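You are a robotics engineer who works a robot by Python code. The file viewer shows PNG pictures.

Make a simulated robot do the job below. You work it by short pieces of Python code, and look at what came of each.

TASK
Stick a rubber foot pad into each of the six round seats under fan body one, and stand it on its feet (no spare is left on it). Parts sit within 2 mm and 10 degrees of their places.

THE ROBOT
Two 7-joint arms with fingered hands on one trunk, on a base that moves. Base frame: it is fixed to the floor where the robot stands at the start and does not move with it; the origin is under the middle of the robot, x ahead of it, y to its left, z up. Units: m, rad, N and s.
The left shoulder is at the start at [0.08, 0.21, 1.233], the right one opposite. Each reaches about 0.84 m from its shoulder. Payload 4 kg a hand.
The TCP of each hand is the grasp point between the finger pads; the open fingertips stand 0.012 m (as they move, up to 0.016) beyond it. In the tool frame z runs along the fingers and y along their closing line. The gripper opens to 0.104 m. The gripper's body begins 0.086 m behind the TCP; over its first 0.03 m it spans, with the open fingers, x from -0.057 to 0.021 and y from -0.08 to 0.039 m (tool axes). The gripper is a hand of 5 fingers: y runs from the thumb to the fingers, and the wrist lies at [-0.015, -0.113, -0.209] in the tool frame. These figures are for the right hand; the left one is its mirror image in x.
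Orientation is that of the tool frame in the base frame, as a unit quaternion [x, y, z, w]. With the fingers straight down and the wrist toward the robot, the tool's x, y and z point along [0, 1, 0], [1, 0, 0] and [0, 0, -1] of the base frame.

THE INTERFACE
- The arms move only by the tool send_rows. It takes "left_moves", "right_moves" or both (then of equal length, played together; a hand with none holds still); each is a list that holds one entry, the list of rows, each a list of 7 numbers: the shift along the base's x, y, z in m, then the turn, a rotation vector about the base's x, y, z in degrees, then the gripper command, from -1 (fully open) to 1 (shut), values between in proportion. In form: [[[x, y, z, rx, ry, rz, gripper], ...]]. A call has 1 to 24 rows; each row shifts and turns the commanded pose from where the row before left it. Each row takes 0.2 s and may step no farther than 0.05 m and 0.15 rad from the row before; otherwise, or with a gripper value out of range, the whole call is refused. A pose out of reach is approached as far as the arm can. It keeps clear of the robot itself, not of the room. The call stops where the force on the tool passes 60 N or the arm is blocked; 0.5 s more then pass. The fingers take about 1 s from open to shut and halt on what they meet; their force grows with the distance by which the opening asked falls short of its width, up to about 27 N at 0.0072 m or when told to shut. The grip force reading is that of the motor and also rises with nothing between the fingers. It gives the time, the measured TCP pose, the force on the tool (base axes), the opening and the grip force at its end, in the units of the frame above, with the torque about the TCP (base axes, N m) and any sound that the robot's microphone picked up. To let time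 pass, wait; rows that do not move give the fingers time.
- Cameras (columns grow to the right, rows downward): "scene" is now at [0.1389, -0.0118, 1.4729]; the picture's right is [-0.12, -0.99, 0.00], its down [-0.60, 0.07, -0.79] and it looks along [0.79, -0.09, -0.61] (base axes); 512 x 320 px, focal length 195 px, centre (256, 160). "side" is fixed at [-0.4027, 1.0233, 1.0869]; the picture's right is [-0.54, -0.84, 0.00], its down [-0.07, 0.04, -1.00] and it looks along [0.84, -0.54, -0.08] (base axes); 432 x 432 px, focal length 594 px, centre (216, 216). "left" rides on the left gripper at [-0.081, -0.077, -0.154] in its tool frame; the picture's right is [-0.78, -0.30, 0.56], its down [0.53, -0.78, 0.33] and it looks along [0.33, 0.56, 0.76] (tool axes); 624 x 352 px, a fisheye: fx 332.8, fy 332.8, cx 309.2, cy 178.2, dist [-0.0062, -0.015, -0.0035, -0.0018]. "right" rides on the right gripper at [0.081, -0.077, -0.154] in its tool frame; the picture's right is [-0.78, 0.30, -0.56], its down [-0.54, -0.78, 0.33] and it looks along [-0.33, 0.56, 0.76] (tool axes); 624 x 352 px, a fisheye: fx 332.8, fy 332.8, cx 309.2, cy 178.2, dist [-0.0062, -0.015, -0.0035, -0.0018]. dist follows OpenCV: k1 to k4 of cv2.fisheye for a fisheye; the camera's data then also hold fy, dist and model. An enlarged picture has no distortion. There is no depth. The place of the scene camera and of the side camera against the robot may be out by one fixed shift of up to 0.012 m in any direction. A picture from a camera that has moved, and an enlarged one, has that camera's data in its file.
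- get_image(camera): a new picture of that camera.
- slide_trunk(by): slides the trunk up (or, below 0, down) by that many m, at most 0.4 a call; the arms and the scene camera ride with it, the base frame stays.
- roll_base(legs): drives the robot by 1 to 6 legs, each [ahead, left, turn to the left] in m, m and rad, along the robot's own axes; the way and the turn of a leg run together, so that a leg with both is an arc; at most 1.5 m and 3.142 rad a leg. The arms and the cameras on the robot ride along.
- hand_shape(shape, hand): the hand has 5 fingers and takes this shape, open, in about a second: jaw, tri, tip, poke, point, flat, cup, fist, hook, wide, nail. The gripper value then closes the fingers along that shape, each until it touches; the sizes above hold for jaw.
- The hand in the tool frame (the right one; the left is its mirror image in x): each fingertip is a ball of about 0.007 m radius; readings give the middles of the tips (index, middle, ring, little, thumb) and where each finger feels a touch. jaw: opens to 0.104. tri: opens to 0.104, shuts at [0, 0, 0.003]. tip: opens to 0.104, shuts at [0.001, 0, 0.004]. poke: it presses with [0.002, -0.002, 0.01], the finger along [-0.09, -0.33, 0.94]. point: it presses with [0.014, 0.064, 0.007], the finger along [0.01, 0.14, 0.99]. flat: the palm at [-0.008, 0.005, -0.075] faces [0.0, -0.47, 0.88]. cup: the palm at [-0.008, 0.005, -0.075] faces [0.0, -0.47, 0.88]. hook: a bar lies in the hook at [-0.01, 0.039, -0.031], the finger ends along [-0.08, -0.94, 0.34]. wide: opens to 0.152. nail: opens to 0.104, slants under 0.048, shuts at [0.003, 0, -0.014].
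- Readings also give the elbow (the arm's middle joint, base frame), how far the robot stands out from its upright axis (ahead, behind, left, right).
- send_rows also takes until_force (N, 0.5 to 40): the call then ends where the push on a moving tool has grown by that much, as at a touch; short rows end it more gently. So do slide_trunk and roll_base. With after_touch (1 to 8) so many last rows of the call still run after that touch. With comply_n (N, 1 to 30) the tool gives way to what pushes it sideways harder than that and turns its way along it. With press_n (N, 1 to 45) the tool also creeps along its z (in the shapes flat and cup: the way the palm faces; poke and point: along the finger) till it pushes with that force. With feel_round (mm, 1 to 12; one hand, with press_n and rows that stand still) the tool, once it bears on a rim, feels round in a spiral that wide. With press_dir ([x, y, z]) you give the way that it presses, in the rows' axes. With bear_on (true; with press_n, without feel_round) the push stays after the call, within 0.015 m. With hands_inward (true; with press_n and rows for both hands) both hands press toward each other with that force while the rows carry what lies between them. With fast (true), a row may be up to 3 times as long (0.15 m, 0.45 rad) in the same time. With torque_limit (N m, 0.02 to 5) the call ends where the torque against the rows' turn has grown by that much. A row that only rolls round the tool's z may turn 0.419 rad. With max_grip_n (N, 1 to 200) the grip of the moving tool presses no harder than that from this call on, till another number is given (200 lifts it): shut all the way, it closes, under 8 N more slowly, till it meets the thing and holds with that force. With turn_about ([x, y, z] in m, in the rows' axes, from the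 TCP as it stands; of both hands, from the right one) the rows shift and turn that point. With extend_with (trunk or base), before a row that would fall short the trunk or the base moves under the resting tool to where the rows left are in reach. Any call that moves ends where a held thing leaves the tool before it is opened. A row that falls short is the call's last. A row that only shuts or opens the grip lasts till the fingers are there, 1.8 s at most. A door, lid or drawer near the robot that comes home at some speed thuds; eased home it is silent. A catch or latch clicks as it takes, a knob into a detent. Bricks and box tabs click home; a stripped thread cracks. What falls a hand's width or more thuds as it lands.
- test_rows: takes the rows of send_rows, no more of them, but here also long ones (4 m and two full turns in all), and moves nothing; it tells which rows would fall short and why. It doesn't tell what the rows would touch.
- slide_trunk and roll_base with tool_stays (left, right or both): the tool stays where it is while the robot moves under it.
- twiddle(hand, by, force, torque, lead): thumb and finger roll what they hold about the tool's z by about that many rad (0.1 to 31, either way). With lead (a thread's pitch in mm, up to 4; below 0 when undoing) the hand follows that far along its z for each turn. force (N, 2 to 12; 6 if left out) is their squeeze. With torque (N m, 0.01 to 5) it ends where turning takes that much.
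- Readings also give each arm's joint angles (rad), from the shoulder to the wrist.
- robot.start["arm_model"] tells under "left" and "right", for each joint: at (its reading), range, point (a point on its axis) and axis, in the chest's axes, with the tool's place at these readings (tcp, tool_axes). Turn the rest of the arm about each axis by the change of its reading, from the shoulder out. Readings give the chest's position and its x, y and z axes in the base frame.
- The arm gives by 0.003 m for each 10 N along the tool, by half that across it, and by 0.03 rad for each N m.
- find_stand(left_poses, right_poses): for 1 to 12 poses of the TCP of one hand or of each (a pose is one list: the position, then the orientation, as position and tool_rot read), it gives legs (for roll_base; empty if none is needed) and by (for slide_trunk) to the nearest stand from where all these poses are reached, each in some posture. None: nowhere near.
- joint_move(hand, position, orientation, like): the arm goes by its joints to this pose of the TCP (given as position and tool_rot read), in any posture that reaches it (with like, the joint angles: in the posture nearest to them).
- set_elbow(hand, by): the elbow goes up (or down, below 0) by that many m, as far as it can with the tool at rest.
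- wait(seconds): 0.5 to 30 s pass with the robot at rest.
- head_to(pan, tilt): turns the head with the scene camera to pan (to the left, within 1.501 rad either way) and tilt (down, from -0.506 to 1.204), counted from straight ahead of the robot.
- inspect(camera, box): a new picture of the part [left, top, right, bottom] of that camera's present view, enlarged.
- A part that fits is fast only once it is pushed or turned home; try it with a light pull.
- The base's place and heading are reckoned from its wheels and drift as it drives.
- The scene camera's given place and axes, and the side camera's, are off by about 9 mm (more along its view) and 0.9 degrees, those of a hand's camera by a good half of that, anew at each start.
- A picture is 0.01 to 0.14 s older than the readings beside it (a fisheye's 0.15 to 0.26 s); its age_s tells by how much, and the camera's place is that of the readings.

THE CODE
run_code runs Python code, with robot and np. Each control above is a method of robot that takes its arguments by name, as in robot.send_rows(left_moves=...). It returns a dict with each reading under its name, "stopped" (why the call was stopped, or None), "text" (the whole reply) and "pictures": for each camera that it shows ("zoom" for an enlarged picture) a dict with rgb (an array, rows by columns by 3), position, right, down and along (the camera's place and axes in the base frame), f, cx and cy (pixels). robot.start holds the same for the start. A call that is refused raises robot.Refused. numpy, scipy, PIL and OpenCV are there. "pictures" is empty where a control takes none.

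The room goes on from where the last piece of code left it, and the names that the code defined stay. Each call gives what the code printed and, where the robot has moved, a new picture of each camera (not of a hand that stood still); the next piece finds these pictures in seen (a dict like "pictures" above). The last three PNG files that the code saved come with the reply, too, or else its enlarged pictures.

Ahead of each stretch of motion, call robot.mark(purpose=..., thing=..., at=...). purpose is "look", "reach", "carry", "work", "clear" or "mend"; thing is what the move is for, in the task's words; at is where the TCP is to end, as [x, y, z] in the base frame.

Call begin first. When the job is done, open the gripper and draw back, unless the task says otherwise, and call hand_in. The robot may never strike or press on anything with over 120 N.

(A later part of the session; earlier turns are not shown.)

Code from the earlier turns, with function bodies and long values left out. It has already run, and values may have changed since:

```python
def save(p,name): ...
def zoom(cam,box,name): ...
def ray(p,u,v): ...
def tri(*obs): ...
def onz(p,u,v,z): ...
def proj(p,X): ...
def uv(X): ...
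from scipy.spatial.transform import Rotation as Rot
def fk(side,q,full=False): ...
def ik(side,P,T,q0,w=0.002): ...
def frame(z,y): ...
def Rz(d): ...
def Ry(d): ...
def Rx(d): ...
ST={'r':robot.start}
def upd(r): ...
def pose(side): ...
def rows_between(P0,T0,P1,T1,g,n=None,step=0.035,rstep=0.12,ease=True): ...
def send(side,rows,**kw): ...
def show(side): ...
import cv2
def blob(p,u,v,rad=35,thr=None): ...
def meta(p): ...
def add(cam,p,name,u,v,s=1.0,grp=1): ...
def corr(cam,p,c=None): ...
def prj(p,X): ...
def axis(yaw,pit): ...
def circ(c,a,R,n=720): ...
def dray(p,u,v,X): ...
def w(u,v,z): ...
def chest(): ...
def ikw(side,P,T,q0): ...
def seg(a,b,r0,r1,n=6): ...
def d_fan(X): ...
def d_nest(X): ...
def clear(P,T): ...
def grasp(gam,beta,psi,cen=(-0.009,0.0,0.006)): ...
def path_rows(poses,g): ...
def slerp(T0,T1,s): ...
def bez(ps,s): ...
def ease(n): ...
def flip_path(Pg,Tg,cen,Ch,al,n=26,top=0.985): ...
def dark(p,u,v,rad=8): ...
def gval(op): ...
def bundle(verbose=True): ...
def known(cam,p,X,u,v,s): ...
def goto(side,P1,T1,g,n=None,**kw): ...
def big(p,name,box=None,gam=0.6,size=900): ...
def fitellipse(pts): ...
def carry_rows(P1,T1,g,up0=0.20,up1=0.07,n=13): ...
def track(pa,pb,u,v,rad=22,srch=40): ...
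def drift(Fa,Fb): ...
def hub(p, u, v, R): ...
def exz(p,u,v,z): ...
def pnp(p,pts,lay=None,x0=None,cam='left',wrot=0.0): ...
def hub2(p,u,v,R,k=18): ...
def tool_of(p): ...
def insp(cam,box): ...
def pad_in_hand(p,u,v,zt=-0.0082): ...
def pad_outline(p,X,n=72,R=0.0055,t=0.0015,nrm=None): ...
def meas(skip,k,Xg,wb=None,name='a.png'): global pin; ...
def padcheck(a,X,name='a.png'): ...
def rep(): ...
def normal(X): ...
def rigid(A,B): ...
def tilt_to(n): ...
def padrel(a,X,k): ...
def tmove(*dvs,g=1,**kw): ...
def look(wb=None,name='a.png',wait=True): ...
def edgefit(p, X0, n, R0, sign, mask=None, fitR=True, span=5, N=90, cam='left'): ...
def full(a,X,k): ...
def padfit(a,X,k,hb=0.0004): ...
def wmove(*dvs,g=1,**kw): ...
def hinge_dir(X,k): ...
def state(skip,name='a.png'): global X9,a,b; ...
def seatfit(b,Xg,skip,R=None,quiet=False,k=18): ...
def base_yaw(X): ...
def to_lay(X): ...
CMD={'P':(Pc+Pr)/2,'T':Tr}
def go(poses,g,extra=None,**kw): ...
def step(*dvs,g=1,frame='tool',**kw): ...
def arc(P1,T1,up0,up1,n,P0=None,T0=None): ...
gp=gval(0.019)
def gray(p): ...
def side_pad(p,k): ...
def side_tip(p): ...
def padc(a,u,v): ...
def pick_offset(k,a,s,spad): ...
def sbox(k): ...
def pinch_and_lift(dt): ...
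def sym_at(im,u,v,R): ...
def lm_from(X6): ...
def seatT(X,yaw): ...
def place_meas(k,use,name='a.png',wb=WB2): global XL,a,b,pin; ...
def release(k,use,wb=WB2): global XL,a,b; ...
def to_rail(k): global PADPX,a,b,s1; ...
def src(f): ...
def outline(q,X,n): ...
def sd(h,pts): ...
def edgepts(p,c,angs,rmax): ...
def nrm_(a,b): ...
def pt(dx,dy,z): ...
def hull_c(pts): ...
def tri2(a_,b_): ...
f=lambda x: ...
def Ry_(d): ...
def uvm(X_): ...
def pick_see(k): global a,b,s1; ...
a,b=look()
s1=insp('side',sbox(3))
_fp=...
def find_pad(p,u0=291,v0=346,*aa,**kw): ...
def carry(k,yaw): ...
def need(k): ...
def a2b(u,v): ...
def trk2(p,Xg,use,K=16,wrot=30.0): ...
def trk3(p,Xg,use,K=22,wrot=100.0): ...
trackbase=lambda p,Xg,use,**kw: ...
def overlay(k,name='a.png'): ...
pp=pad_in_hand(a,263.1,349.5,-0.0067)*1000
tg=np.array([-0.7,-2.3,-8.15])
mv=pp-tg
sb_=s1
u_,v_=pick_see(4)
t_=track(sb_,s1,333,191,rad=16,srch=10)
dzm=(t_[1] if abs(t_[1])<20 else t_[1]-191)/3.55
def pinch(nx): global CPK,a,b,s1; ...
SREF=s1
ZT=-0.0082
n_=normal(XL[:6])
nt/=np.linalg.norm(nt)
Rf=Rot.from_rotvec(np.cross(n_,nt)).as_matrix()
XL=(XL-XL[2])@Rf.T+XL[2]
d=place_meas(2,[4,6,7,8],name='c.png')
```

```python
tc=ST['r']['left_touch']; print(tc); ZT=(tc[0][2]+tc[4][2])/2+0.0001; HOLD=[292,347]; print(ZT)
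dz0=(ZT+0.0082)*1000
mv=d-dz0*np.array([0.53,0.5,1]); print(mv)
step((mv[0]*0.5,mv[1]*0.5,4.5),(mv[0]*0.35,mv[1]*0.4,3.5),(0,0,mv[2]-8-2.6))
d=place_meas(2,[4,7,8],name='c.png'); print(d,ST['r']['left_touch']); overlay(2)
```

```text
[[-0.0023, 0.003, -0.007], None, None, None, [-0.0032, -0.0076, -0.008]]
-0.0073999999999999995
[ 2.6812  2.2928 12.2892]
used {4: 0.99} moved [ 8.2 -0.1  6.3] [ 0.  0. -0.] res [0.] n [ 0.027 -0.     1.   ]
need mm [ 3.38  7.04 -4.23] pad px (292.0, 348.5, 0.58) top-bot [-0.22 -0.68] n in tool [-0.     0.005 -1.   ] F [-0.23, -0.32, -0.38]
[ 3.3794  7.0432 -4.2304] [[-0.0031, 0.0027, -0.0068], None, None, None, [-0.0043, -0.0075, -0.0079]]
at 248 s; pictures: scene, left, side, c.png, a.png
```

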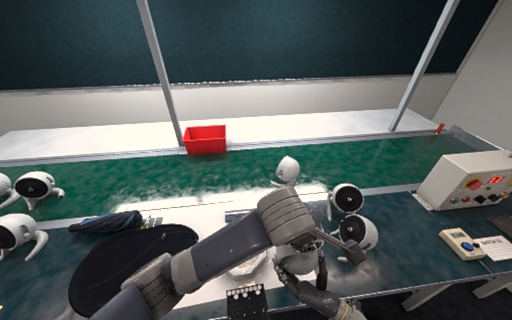

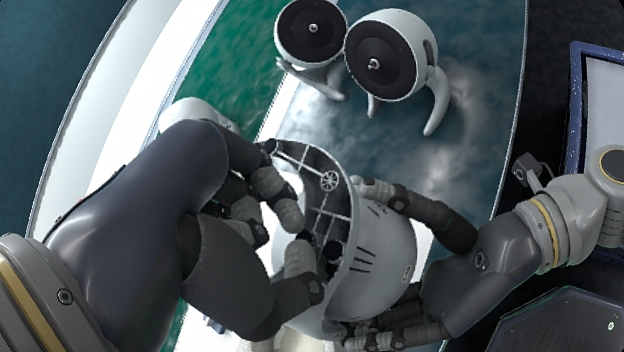

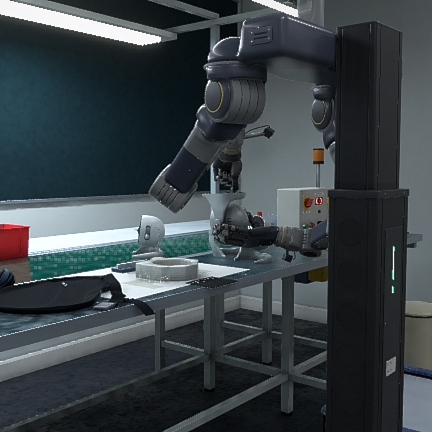

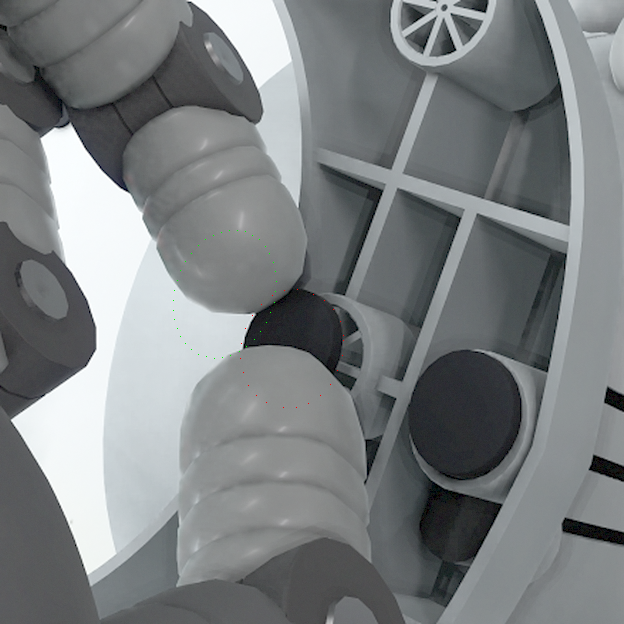

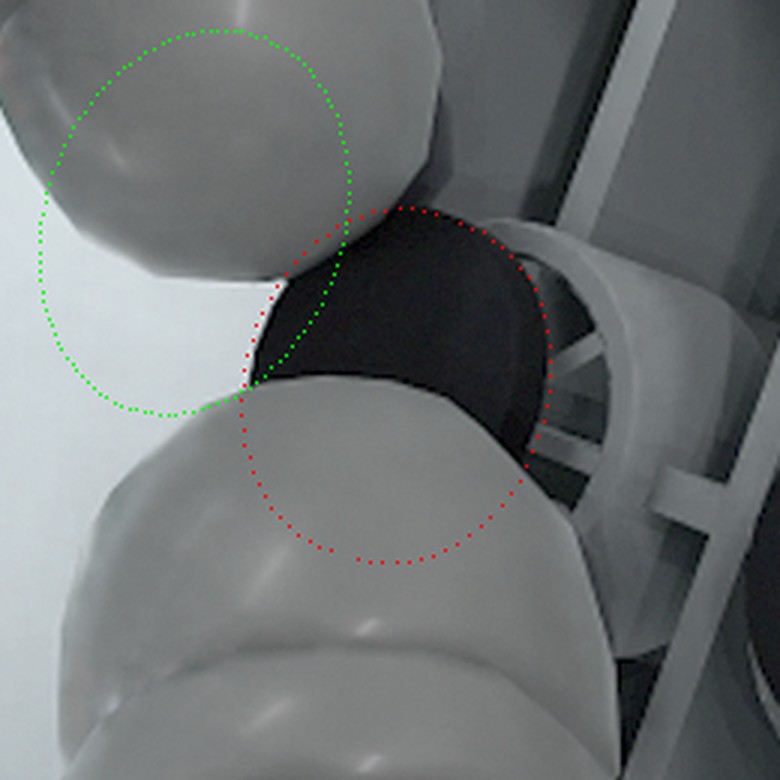

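```python
XL=XL-np.array([8.2,-0.1,6.3])/1000
def rect(p,c,n,e1,half,res=0.0002):
    e2=np.cross(n,e1); g=np.arange(-half,half+1)*res
    pts=c+g[None,:,None]*e1+g[:,None,None]*e2; px=prj(corr('left',p),pts.reshape(-1,3)).reshape(len(g),len(g),2).astype('float32')
    im=np.log(gray(p).astype('float32')+10); im=cv2.GaussianBlur(im,(0,0),0.7)-cv2.GaussianBlur(im,(0,0),4)
    return cv2.remap(im,px[...,0],px[...,1],cv2.INTER_CUBIC)
def frame_of(X):
    n=normal(X[:6]); e1=X[5]-X[0]; e1-=n*(e1@n); return n,e1/np.linalg.norm(e1)
big(b,'b.png',size=936); print(prj(corr('left',b),XL)*1.5)
for R_ in (7,9,11):
    print(R_,[hub(b,*np.round(prj(corr('left',b),XL[i])).astype(int),R_) for i in (7,8)])
print(hub(b,*np.round(prj(corr('left',b),XL[4])).astype(int),14))
```

```text
[[-16.9023 682.1702]
 [173.612  730.7128]
 [239.0639 557.4715]
 [310.0457 586.7725]
 [297.319  392.6396]
 [136.5623 299.876 ]
 [210.7463 647.2397]
 [274.1788 473.1152]
 [219.2227 345.947 ]
 [279.795  573.9149]]
7 [(185.2032470703125, 314.3891723632812, np.float64(0.94)), (149.07805786132815, 229.6952758789062, np.float64(0.98))]
9 [(185.2965232849121, 314.3924728393555, np.float64(0.89)), (149.06888427734378, 229.70944824218748, np.float64(0.97))]
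11 [(185.30910034179686, 314.4104858398438, np.float64(0.85)), (149.06401367187505, 229.71787109374998, np.float64(0.96))]
(200.7938049316406, 260.3941528320313, np.float64(0.97))
at 248 s; pictures: b.png
```

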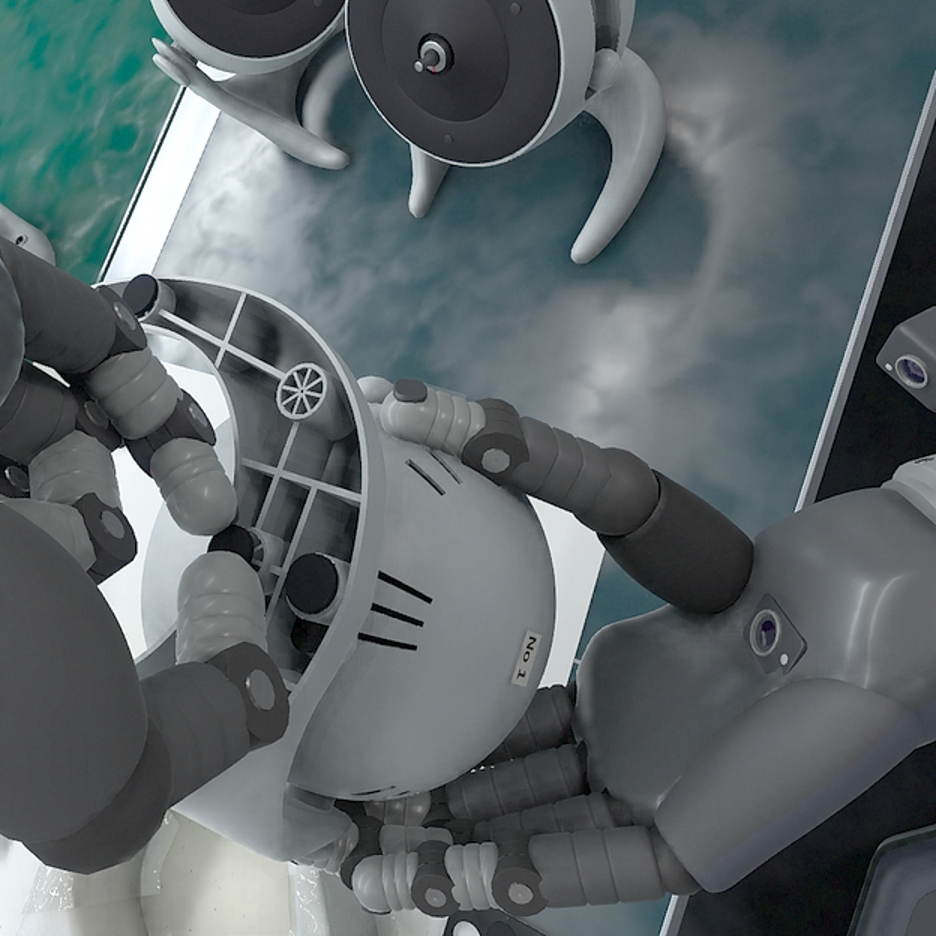

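```python
def trk4(p,Xg,use,K=14,wrot=100.0):
    from scipy.ndimage import maximum_filter
    q=corr('left',p); g0=gray(p); im=cv2.GaussianBlur(g0,(0,0),0.8); n=normal(Xg[:6]); maps={}
    for i in use:
        c=prj(q,Xg[i]); R_=int(np.clip(np.linalg.norm(prj(q,circ(Xg[i],n+1e-7,0.0055 if i<6 else 0.0033,24))-c,axis=1).min(),7,30)); u,v=np.round(c).astype(int)
        maps[i]=(np.array([[sym_at(im,u+a_,v+b_,R_) for a_ in range(-K,K+1)] for b_ in range(-K,K+1)]),u,v,R_)
    tot=np.prod([maximum_filter(np.clip(M,0.05,1),3)**(2 if i<6 else 1) for i,(M,_,_,_) in maps.items()],axis=0)
    gy,gx=np.mgrid[-K:K+1,-K:K+1]; tot=tot*np.exp(-(gx**2+gy**2)/(2*25.**2))
    tot=cv2.GaussianBlur(tot,(0,0),0.8); j,i_=np.unravel_index(tot.argmax(),tot.shape); o={}
    for i,(M,u,v,R_) in maps.items():
        h=hub(p,int(u+i_-K),int(v+j-K),R_)
        if h[2]>0.85 and np.hypot(h[0]-(u+i_-K),h[1]-(v+j-K))<4: o[i]=h
    if len(o)<3: print('TRACK LOST',o); return Xg
    X,x,e=pnp(p,o,lay=Xg,wrot=wrot); res=np.abs(e[:-3]).reshape(-1,2).max(1)
    print('used',{i:round(float(h[2]),2) for i,h in o.items()},'moved',(x[:3]*1000).round(1),np.degrees(x[3:]).round(2),'res',res.round(1),'n',normal(X[:6]).round(3))
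    return X
trackbase=lambda p,Xg,use,**kw: trk4(p,Xg,use)
XL=trk4(b,XL,[4,7,8]); print(need(2)); overlay(2)
```

```text
used {4: 0.98, 7: 0.92, 8: 0.98} moved [-0.1 -0.8 -0.6] [ 0.    0.09 -0.08] res [0.3 0.2 0.3] n [ 0.028 -0.     1.   ]
[-0.4555 -0.1478  2.8493]
at 248 s; pictures: a.png
```

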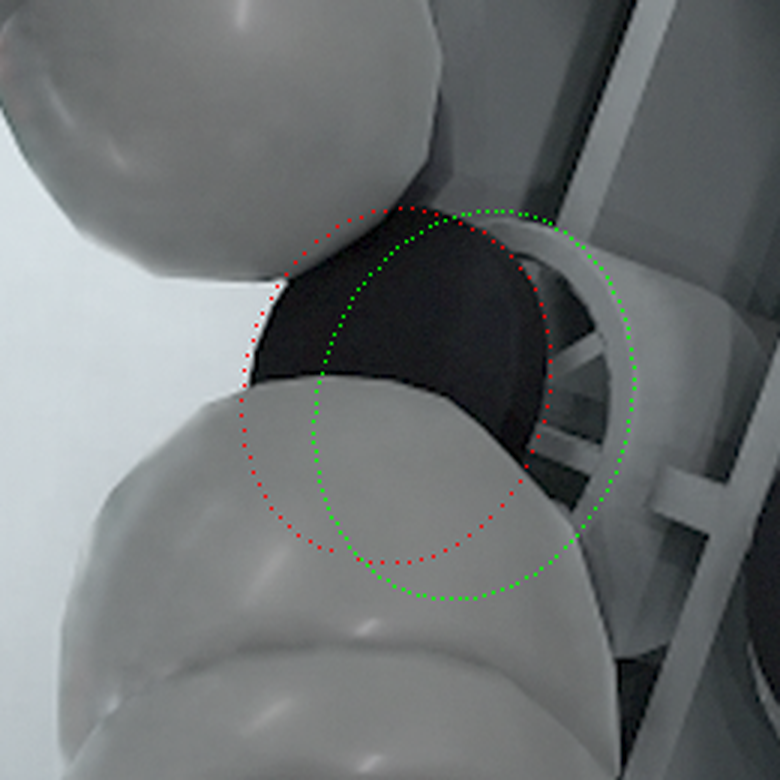

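```python
step((-0.6,-0.5,1.6))
d=place_meas(2,[4,7,8],name='c.png'); print(d,ST['r']['left_touch']); overlay(2)
```

```text
used {4: 0.98, 7: 0.89, 8: 0.98} moved [ 0.4  0.3 -1. ] [-0.    0.07 -0.09] res [0.2 0.2 0.3] n [ 0.029 -0.     1.   ]
need mm [0.12 0.84 1.56] pad px (300.0, 348.5, 0.52) top-bot [0.74 0.33] n in tool [ 0.     0.009 -1.   ] F [0.09, -0.12, 0.64]
[0.1155 0.8403 1.5598] [[-0.0041, 0.0027, -0.0074], None, None, None, [-0.0044, -0.0081, -0.0072]]
at 249 s; pictures: scene, side, c.png, a.png
```

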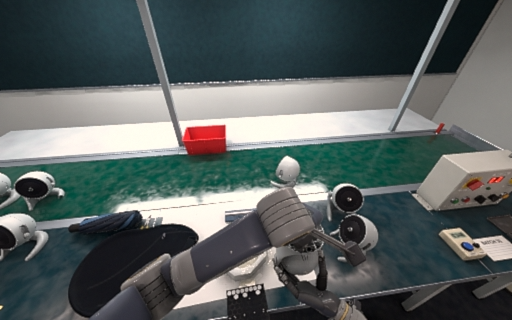

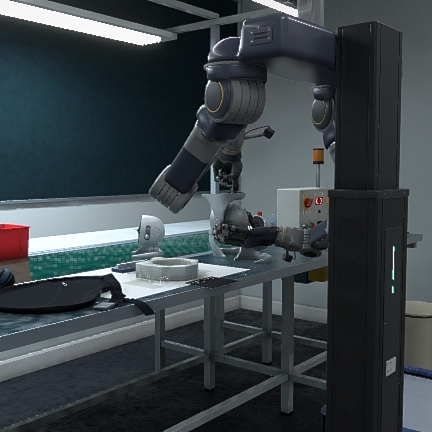

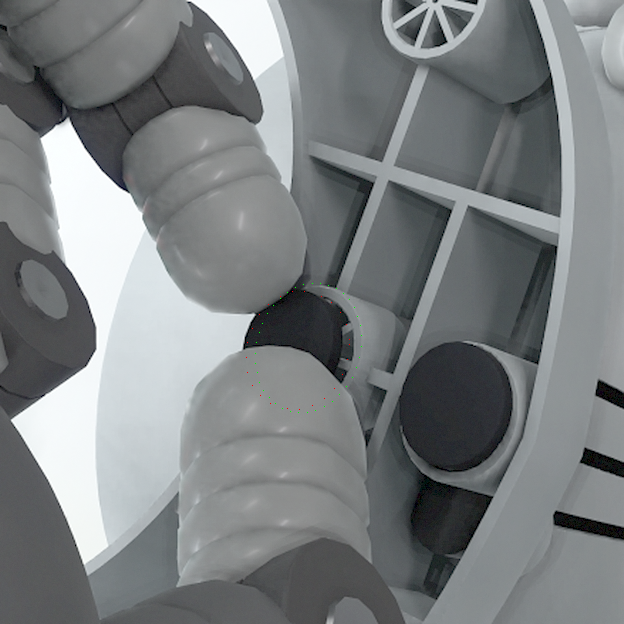

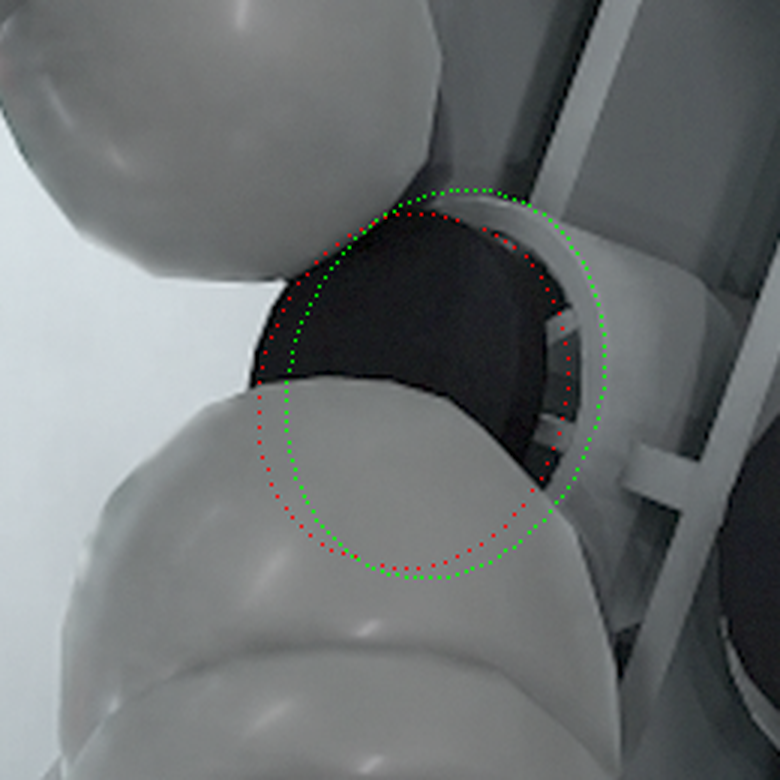

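```python
step((-0.6,0,0.5))
a,b=look(wb=[240,60,500,340],name='c.png'); XL=trk4(b,XL,[4,7,8]); pin=pad_in_hand(a,292.5,347.5,ZT); d=need(2); print(d,ST['r']['left_mean force']); overlay(2,'c.png')
if np.hypot(d[0]-0.2,d[1]-0.4)<0.7 and d[2]<1.6:
    robot.mark(purpose='clear',thing='rubber foot pad',at=[float(x) for x in CMD['P']+[0,0,0.007]])
    print(release(2,[4,7,8]))
```

```text
used {4: 0.98, 7: 0.92, 8: 0.98} moved [-0.5 -0.7 -0.1] [-0.    0.05  0.02] res [0.2 0.1 0.1] n [ 0.03 -0.    1.  ]
[-0.0625  0.3652  1.6196] [0.09, 0.48, 1.59]
at 250 s; pictures: scene, side, c.png
```

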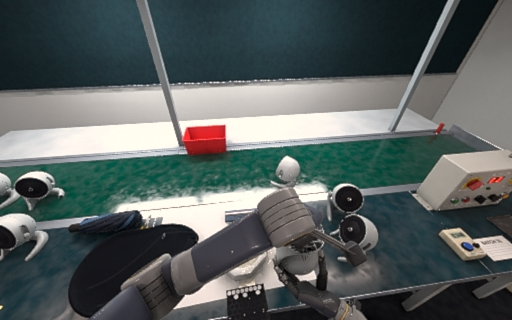

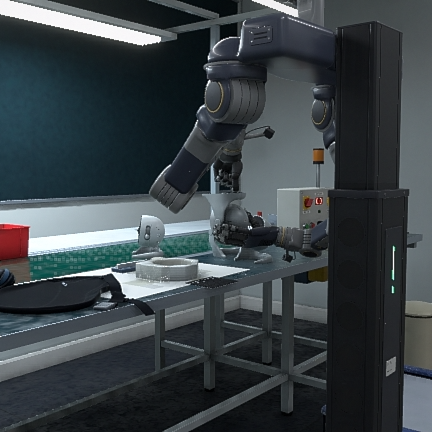

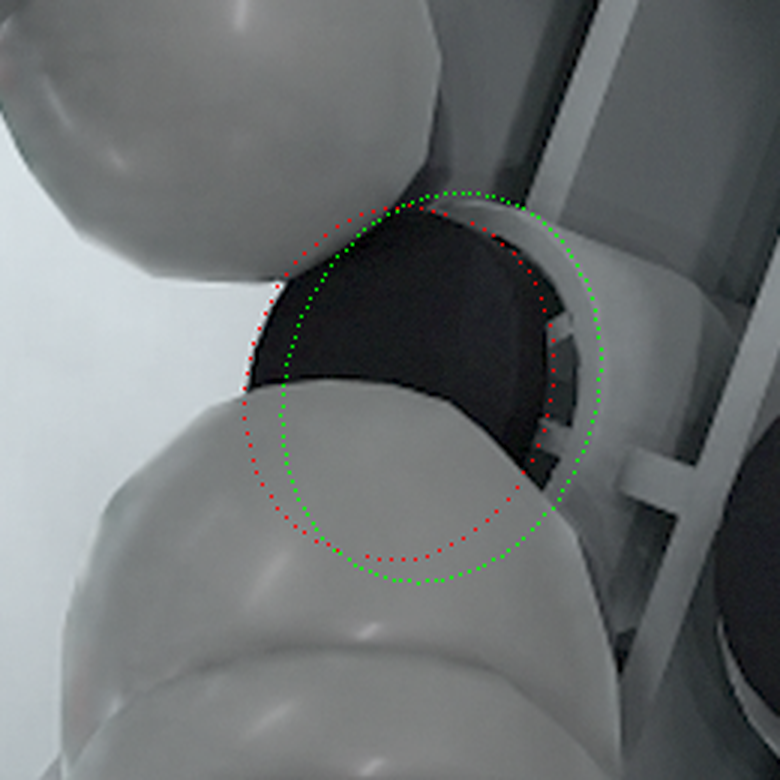

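```python
show('left'); P,T=tool_of(a); print('pad3 in tool',(T.T@(XL[3]+normal(XL[:6])*0.0019-P)*1000).round(1),'seat2',(T.T@(XL[2]-P)*1000).round(1),'pad1',(T.T@(XL[1]+normal(XL[:6])*0.0019-P)*1000).round(1))
from scipy.ndimage import map_coordinates
sx=prj(corr('side',insp('side',[210,180,250,220])),XL[2]); s3=insp('side',[212,178,244,204]); big(s3,'b.png',size=960,gam=0.7)
```

```text
left {'position': [1.0222, 0.0635, 1.0063], 'tool_rot': [0.837, 0.548, -0.01, -0.006], 'wrist_force': [-0.1, 0.7, 1.6], 'mean force': [0.09, 0.48, 1.59], 'ft_torque': [0.0, 0.0, -0.04], 'opening': 0.0035, 'grip_force': 3.1, 'shape': 'nail', 'fingertips': [[-0.0043, 0.0086, -0.0126], [0.0071, -0.005, -0.0543], [0.0247, -0.0049, -0.0615], [0.0372, -0.0068, -0.0666], [-0.0027, -0.0129, -0.0151]], 'touch': [[-0.004, 0.003, -0.0071], None, None, None, [-0.0045, -0.008, -0.0077]], 'joint angles': [-0.276, 0.908, -0.883, 1.709, 0.422, -1.696, 0.62], 'elbow': [0.8517, 0.347, 1.0339]}
pad3 in tool [-15.2 -17.1  -6.6] seat2 [-2.3 -4.  -4.6] pad1 [ 23.8 -29.3  -6.7]
at 250 s; pictures: b.png
```

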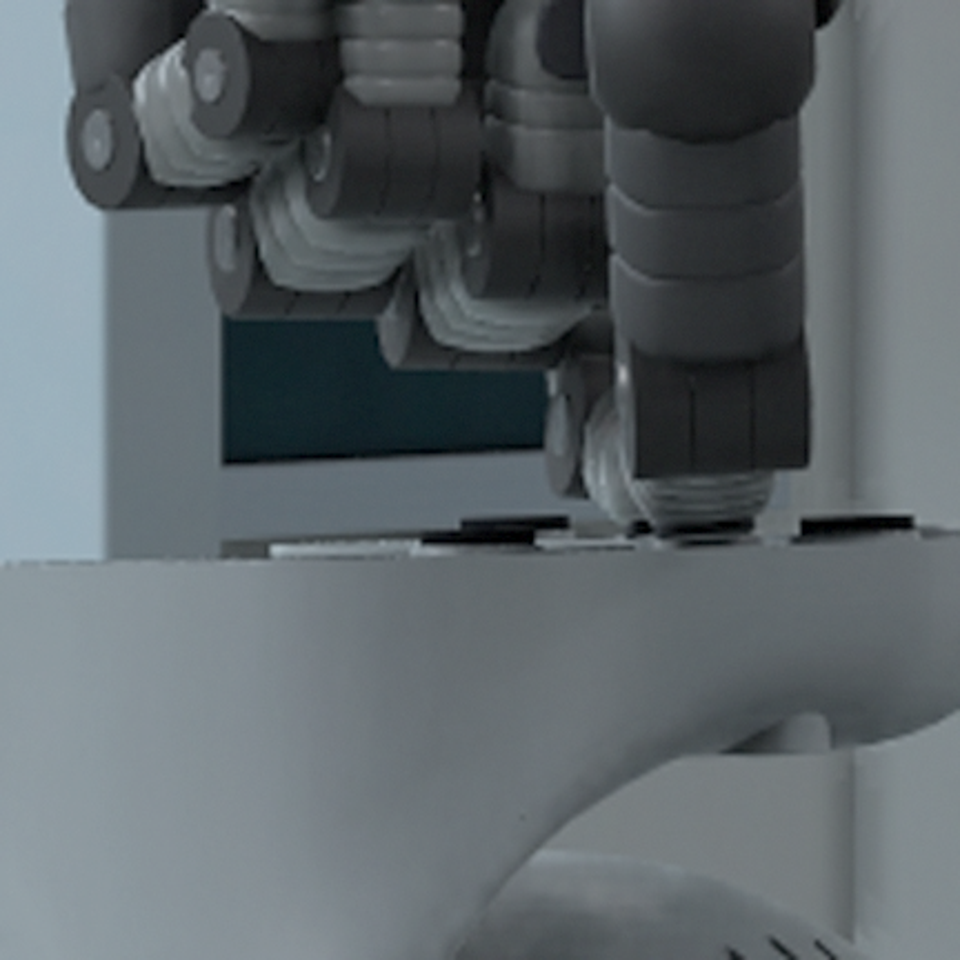

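```python
step((-0.6,-0.3,-0.45))
a,b=look(wb=[240,60,500,340],name='c.png'); XL=trk4(b,XL,[4,7,8]); d=need(2); print(d,ST['r']['left_mean force']); overlay(2,'c.png')
e_=d[:2]-1.1*np.array([0.53,0.5]); print('est need',e_)
if np.hypot(e_[0]-0.1,e_[1]-0.3)<0.8 and d[2]<2.4:
    robot.mark(purpose='clear',thing='rubber foot pad',at=[float(x) for x in CMD['P']+[0,0,0.007]])
    print(release(2,[4,7,8]))
```

```text
used {4: 0.98, 7: 0.92, 8: 0.98} moved [-0.6 -0.3 -0.4] [-0.02 -0.01  0.12] res [0.2 0.1 0.2] n [0.03 0.   1.  ]
[-0.2027  0.0067  1.0205] [0.01, 1.07, 1.64]
est need [-0.7857 -0.5433]
at 251 s; pictures: scene, side, c.png
```

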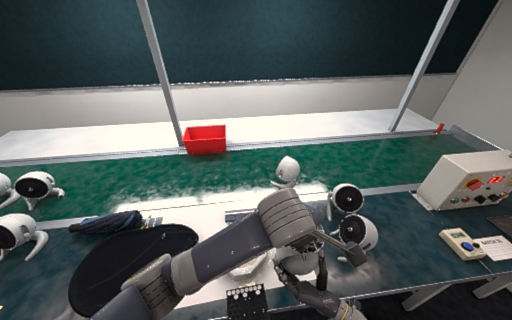

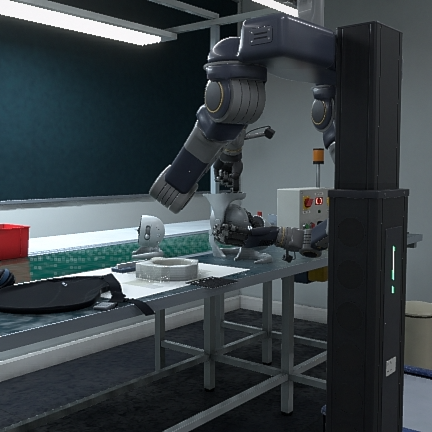

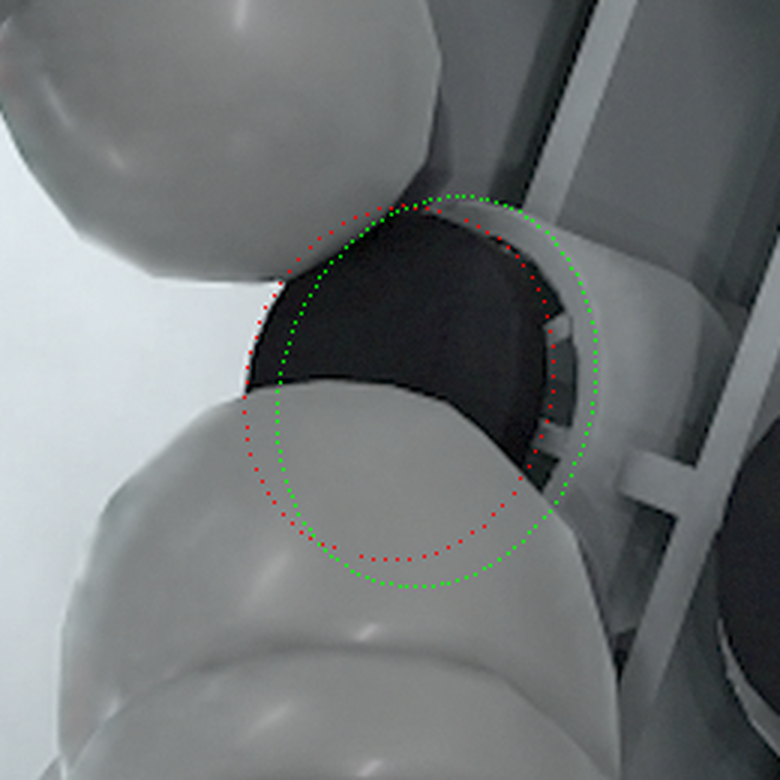

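```python
step((0,-0.1,-0.8))
a,b=look(wb=[240,60,500,340],name='c.png'); XL=trk4(b,XL,[4,7,8]); d=need(2); print(d,ST['r']['left_mean force']); overlay(2,'c.png')
e_=d[:2]-(d[2]-0.8)*np.array([0.53,0.5]); print('est need',e_)
if np.hypot(e_[0]-0.1,e_[1]-0.2)<0.85 and d[2]<2.4:
    robot.mark(purpose='clear',thing='rubber foot pad',at=[float(x) for x in CMD['P']+[0,0,0.007]])
    print(release(2,[4,7,8]))
```

```text
used {4: 0.97, 7: 0.92, 8: 0.98} moved [2.6 1.2 0.2] [ 0.01  0.05 -0.01] res [0.2 0.1 0.1] n [0.031 0.    1.   ]
[1.5396 1.5291 1.9103] [0.27, 0.21, 0.39]
est need [0.9511 0.9739]
at 252 s; pictures: scene, side, c.png
```

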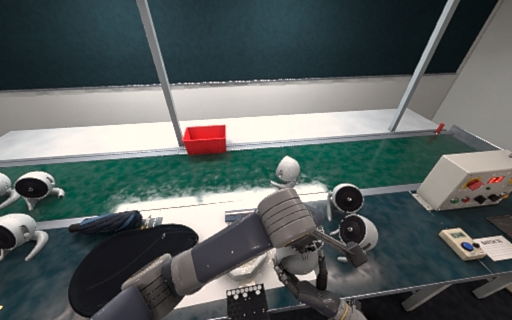

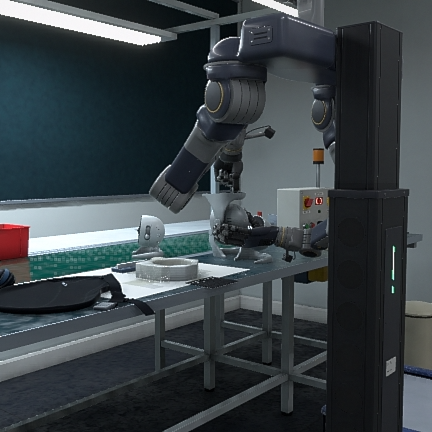

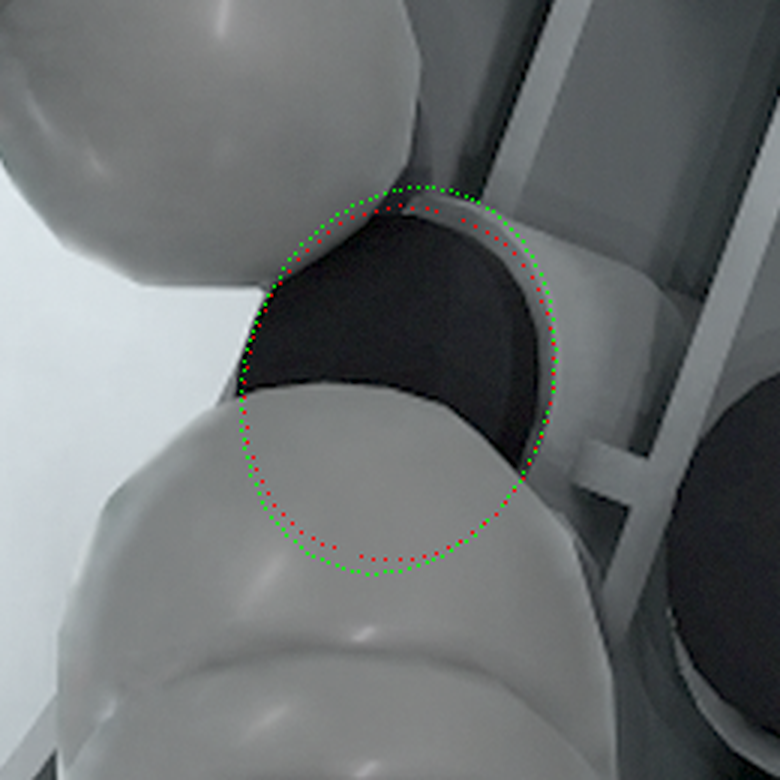

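```python
robot.mark(purpose='clear',thing='rubber foot pad',at=[float(x) for x in CMD['P']+[0,0,0.007]])
print(release(2,[4,7,8])); print(padfit(a,XL[:6],3))
```

```text
used {4: 0.98, 7: 0.98, 8: 0.99} moved [-2.9 -0.3  1.4] [-0.01  0.01  0.04] res [0.1 0.1 0.1] n [0.031 0.    1.   ]
pad-seat [ 0.02 -0.93] (top [-0.04 -0.96] bot [ 0.07 -0.9 ] coarse [-0.1  -0.94] ) seat in tool [-1.6 -3.   2.3] tilt 1.79 px (336.6, 362.5)
(array([ 0.015 , -0.9322]), array([-1.5832, -3.0066,  2.3241]))
pad-seat [ 0.15 -0.8 ] (top [ 0.13 -0.82] bot [ 0.17 -0.79] coarse [ 0.14 -0.75] ) seat in tool [-14.6 -16.    2.2] tilt 1.79 px (481.9, 421.7)
(array([ 0.1504, -0.8024]), array([-14.5544, -16.043 ,   2.1944]))
at 255 s; pictures: scene, left, side, a.png
```

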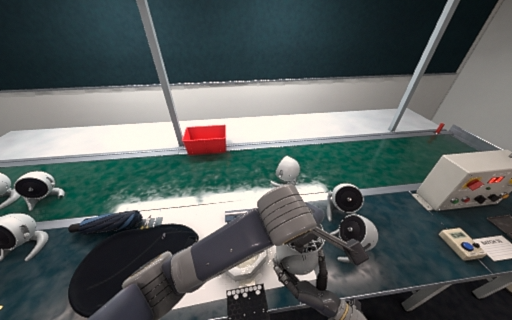

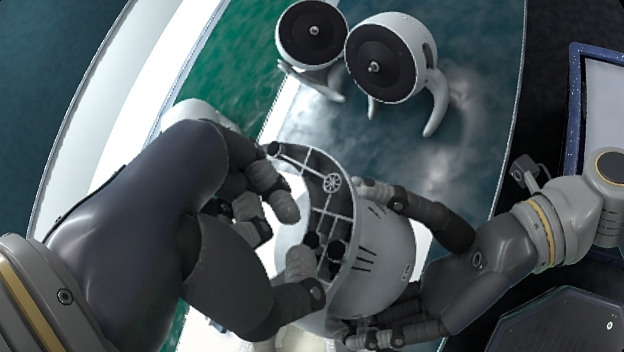

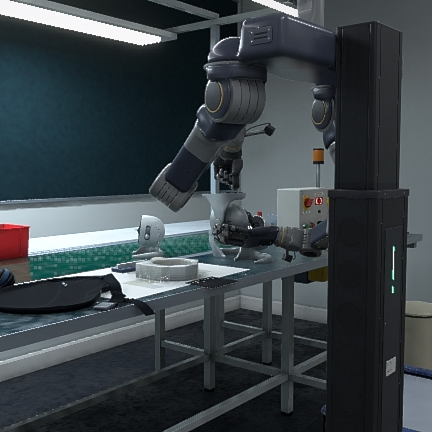

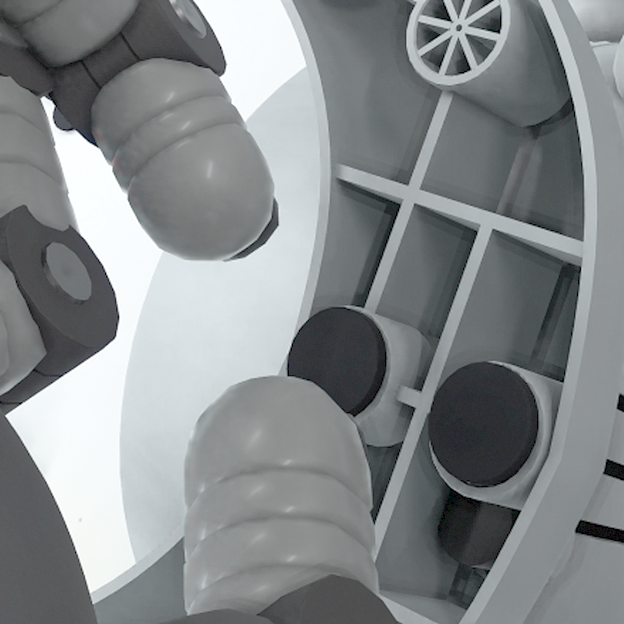

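```python
s0=insp('side',sbox(5)); big(s0,'c.png',(170,130,410,310),size=960)
u_,v_=to_rail(5); show('left'); print(CMD['P'])
t_=track(SREF,s1,334,194,rad=16,srch=30); print(t_)
```

```text
px 279.1 344.6 at z=-8.3: [-1.47 -3.84 -8.3 ]
left {'position': [1.2416, 0.2316, 0.7995], 'tool_rot': [0.589, 0.808, 0.001, 0.0], 'wrist_force': [-0.4, 0.9, 0.0], 'mean force': [0.14, -0.07, -0.12], 'ft_torque': [0.0, 0.02, -0.01], 'opening': 0.0194, 'grip_force': 0.1, 'shape': 'nail', 'fingertips': [[-0.0034, 0.0171, -0.0136], [0.0086, -0.0035, -0.0471], [0.0247, -0.0073, -0.0548], [0.0362, -0.0082, -0.062], [-0.0025, -0.0172, -0.0147]], 'joint angles': [-0.288, 0.939, -0.808, 0.618, 0.119, -0.962, 0.927], 'elbow': [0.8602, 0.3453, 1.042]}
[1.2433 0.2314 0.7977]
[ -7.69 -15.06   0.96]
at 259 s; pictures: scene, left, side, c.png, a.png, b.png
```

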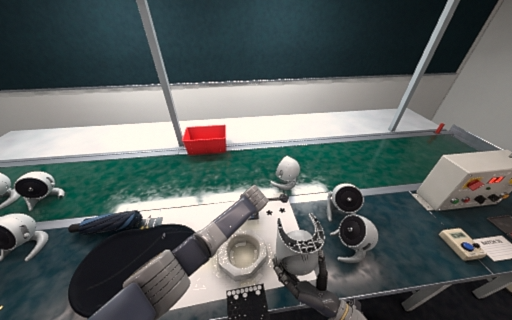

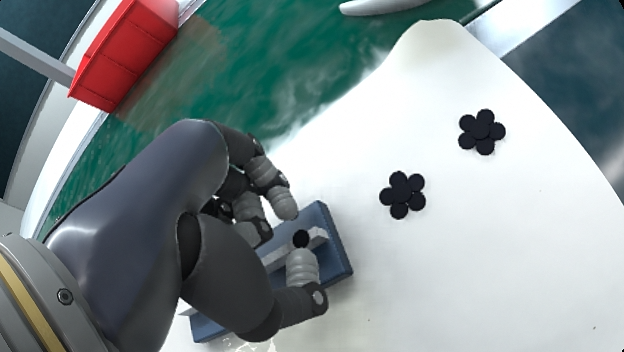

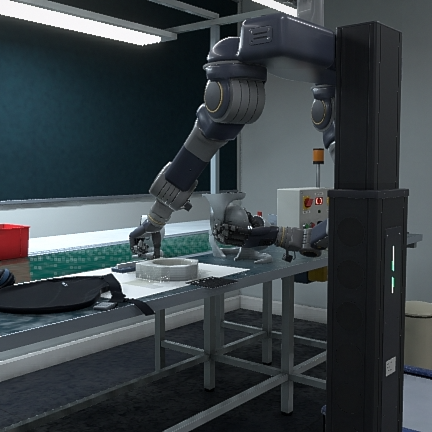

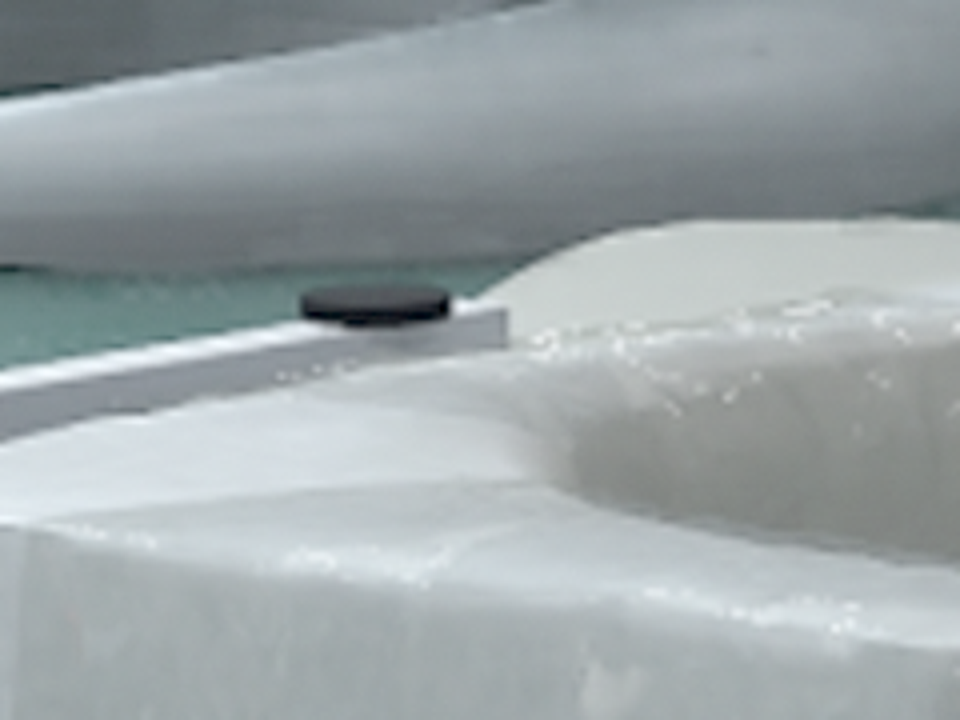

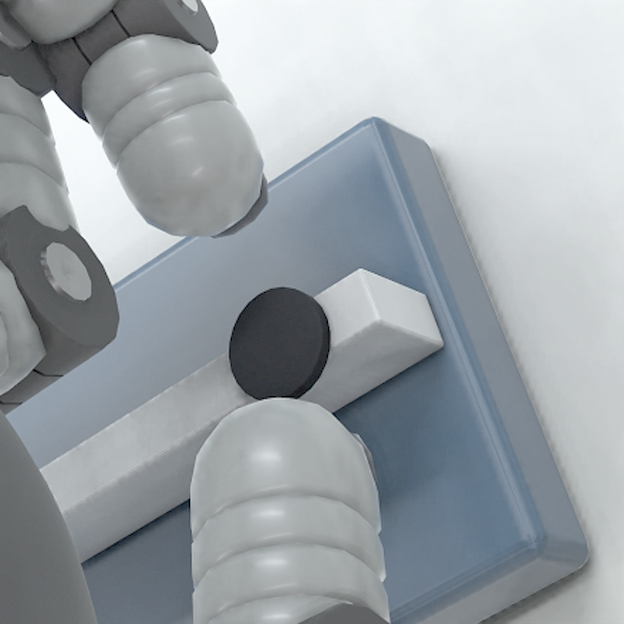

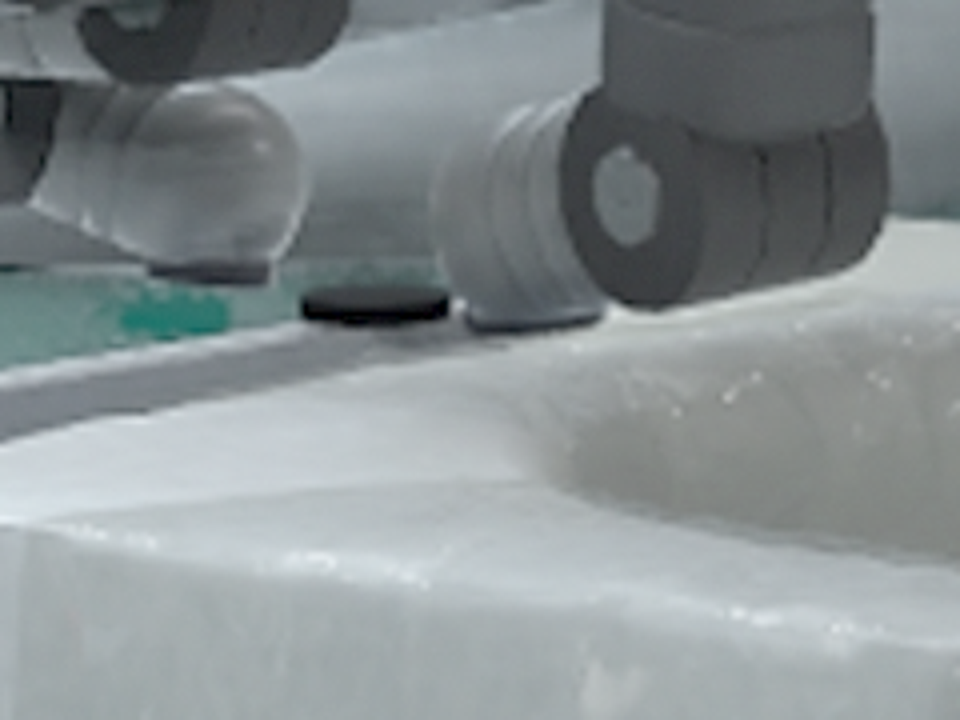

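```python
step((-0.2,-0.6,1.5),g=gp)
u_,v_=pick_see(5); t_=track(SREF,s1,334,194,rad=16,srch=30); dzm=(t_[1]+9.5)/3.52; print(t_,'below ref',dzm)
if -0.45<dzm<0.5 and 255<u_<282: pinch(4)
```

```text
px 266.8 335.5 at z=-8.3: [-0.46 -2.32 -8.3 ]
[ -3.85 -11.18   0.95] below ref -0.4772727272727272
at 260 s; pictures: scene, side, a.png, b.png
```

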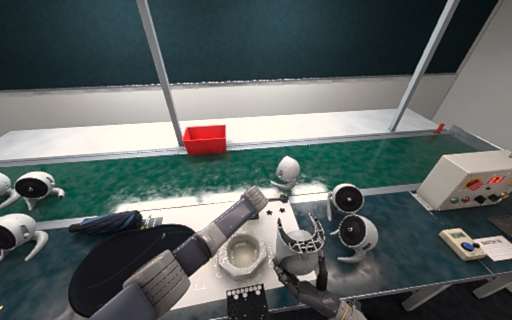

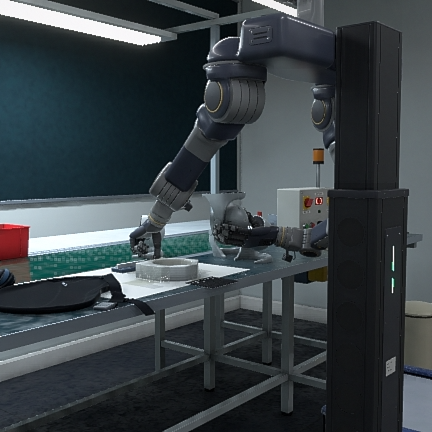

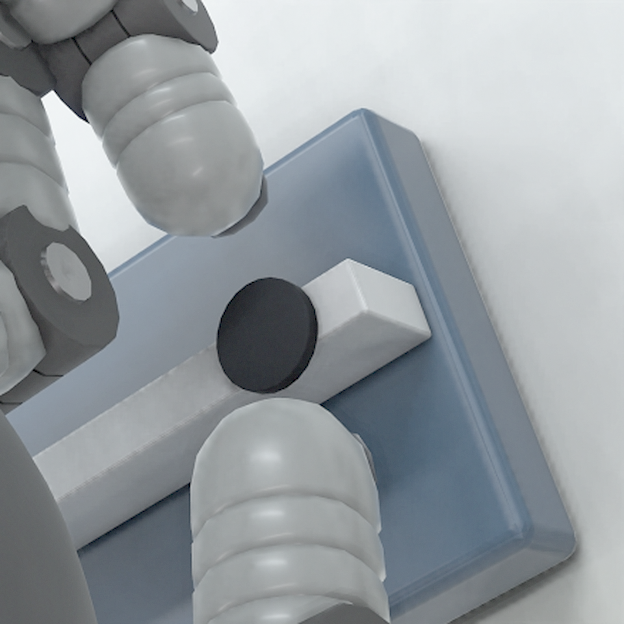

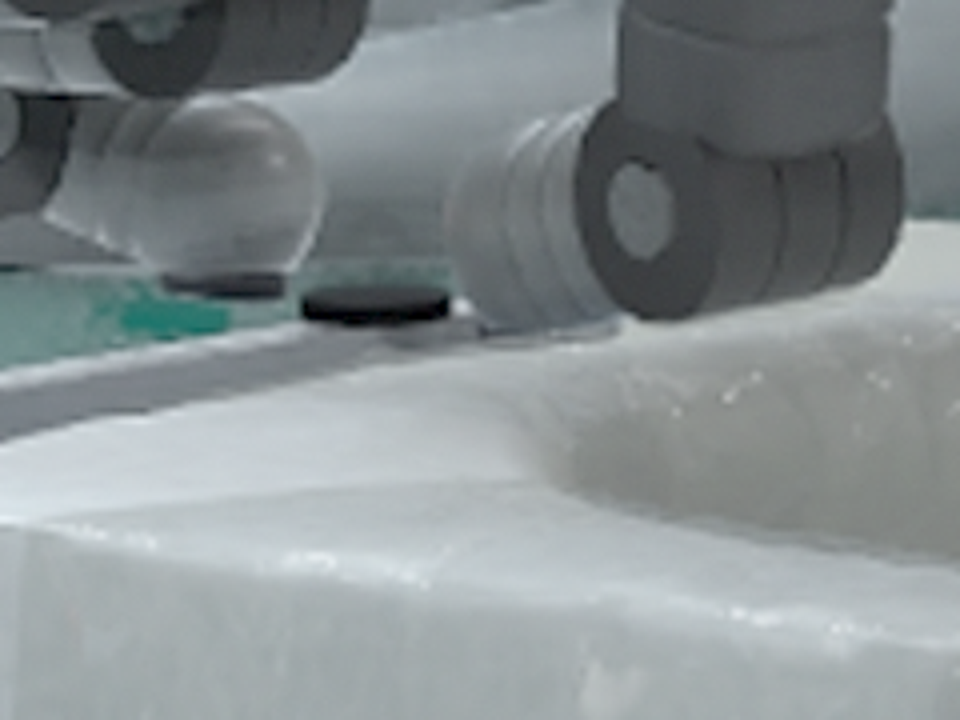

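```python
step((0.2,0,0.7),g=gp)
u_,v_=pick_see(5); t_=track(SREF,s1,334,194,rad=16,srch=30); dzm=(t_[1]+9.5)/3.52; print(t_,'below ref',dzm)
if -0.2<dzm<0.8 and 252<u_<282: pinch(4)
```

```text
px 258.0 339.8 at z=-8.3: [ 0.61 -2.22 -8.3 ]
[-3.01 -8.94  0.94] below ref 0.15909090909090923
0.0053 [[-0.0015, 0.0029, -0.0087], None, None, None, [-0.0017, -0.0069, -0.0097]] [-0.0029, 0.0092, -0.0137] [-0.0023, -0.0123, -0.0147]
left {'position': [1.2412, 0.2322, 0.8052], 'tool_rot': [0.589, 0.808, 0.001, 0.0], 'wrist_force': [0.2, 0.2, -0.6], 'mean force': [0.23, -0.13, -0.05], 'ft_torque': [0.0, 0.0, 0.0], 'opening': 0.0051, 'grip_force': 4.0, 'shape': 'nail', 'fingertips': [[-0.0048, 0.0078, -0.0149], [0.0092, -0.0029, -0.0554], [0.0247, -0.0059, -0.0621], [0.0361, -0.0062, -0.0669], [-0.0023, -0.0123, -0.0147]], 'touch': [[-0.0012, 0.003, -0.0094], None, None, None, [-0.0016, -0.0072, -0.0085]], 'joint angles': [-0.283, 0.939, -0.805, 0.642, 0.119, -0.984, 0.923], 'elbow': [0.8566, 0.3448, 1.0405]}
(np.float64(268.0), np.float64(357.0), 0.25)
at 264 s; pictures: scene, left, side, b.png, a.png
```

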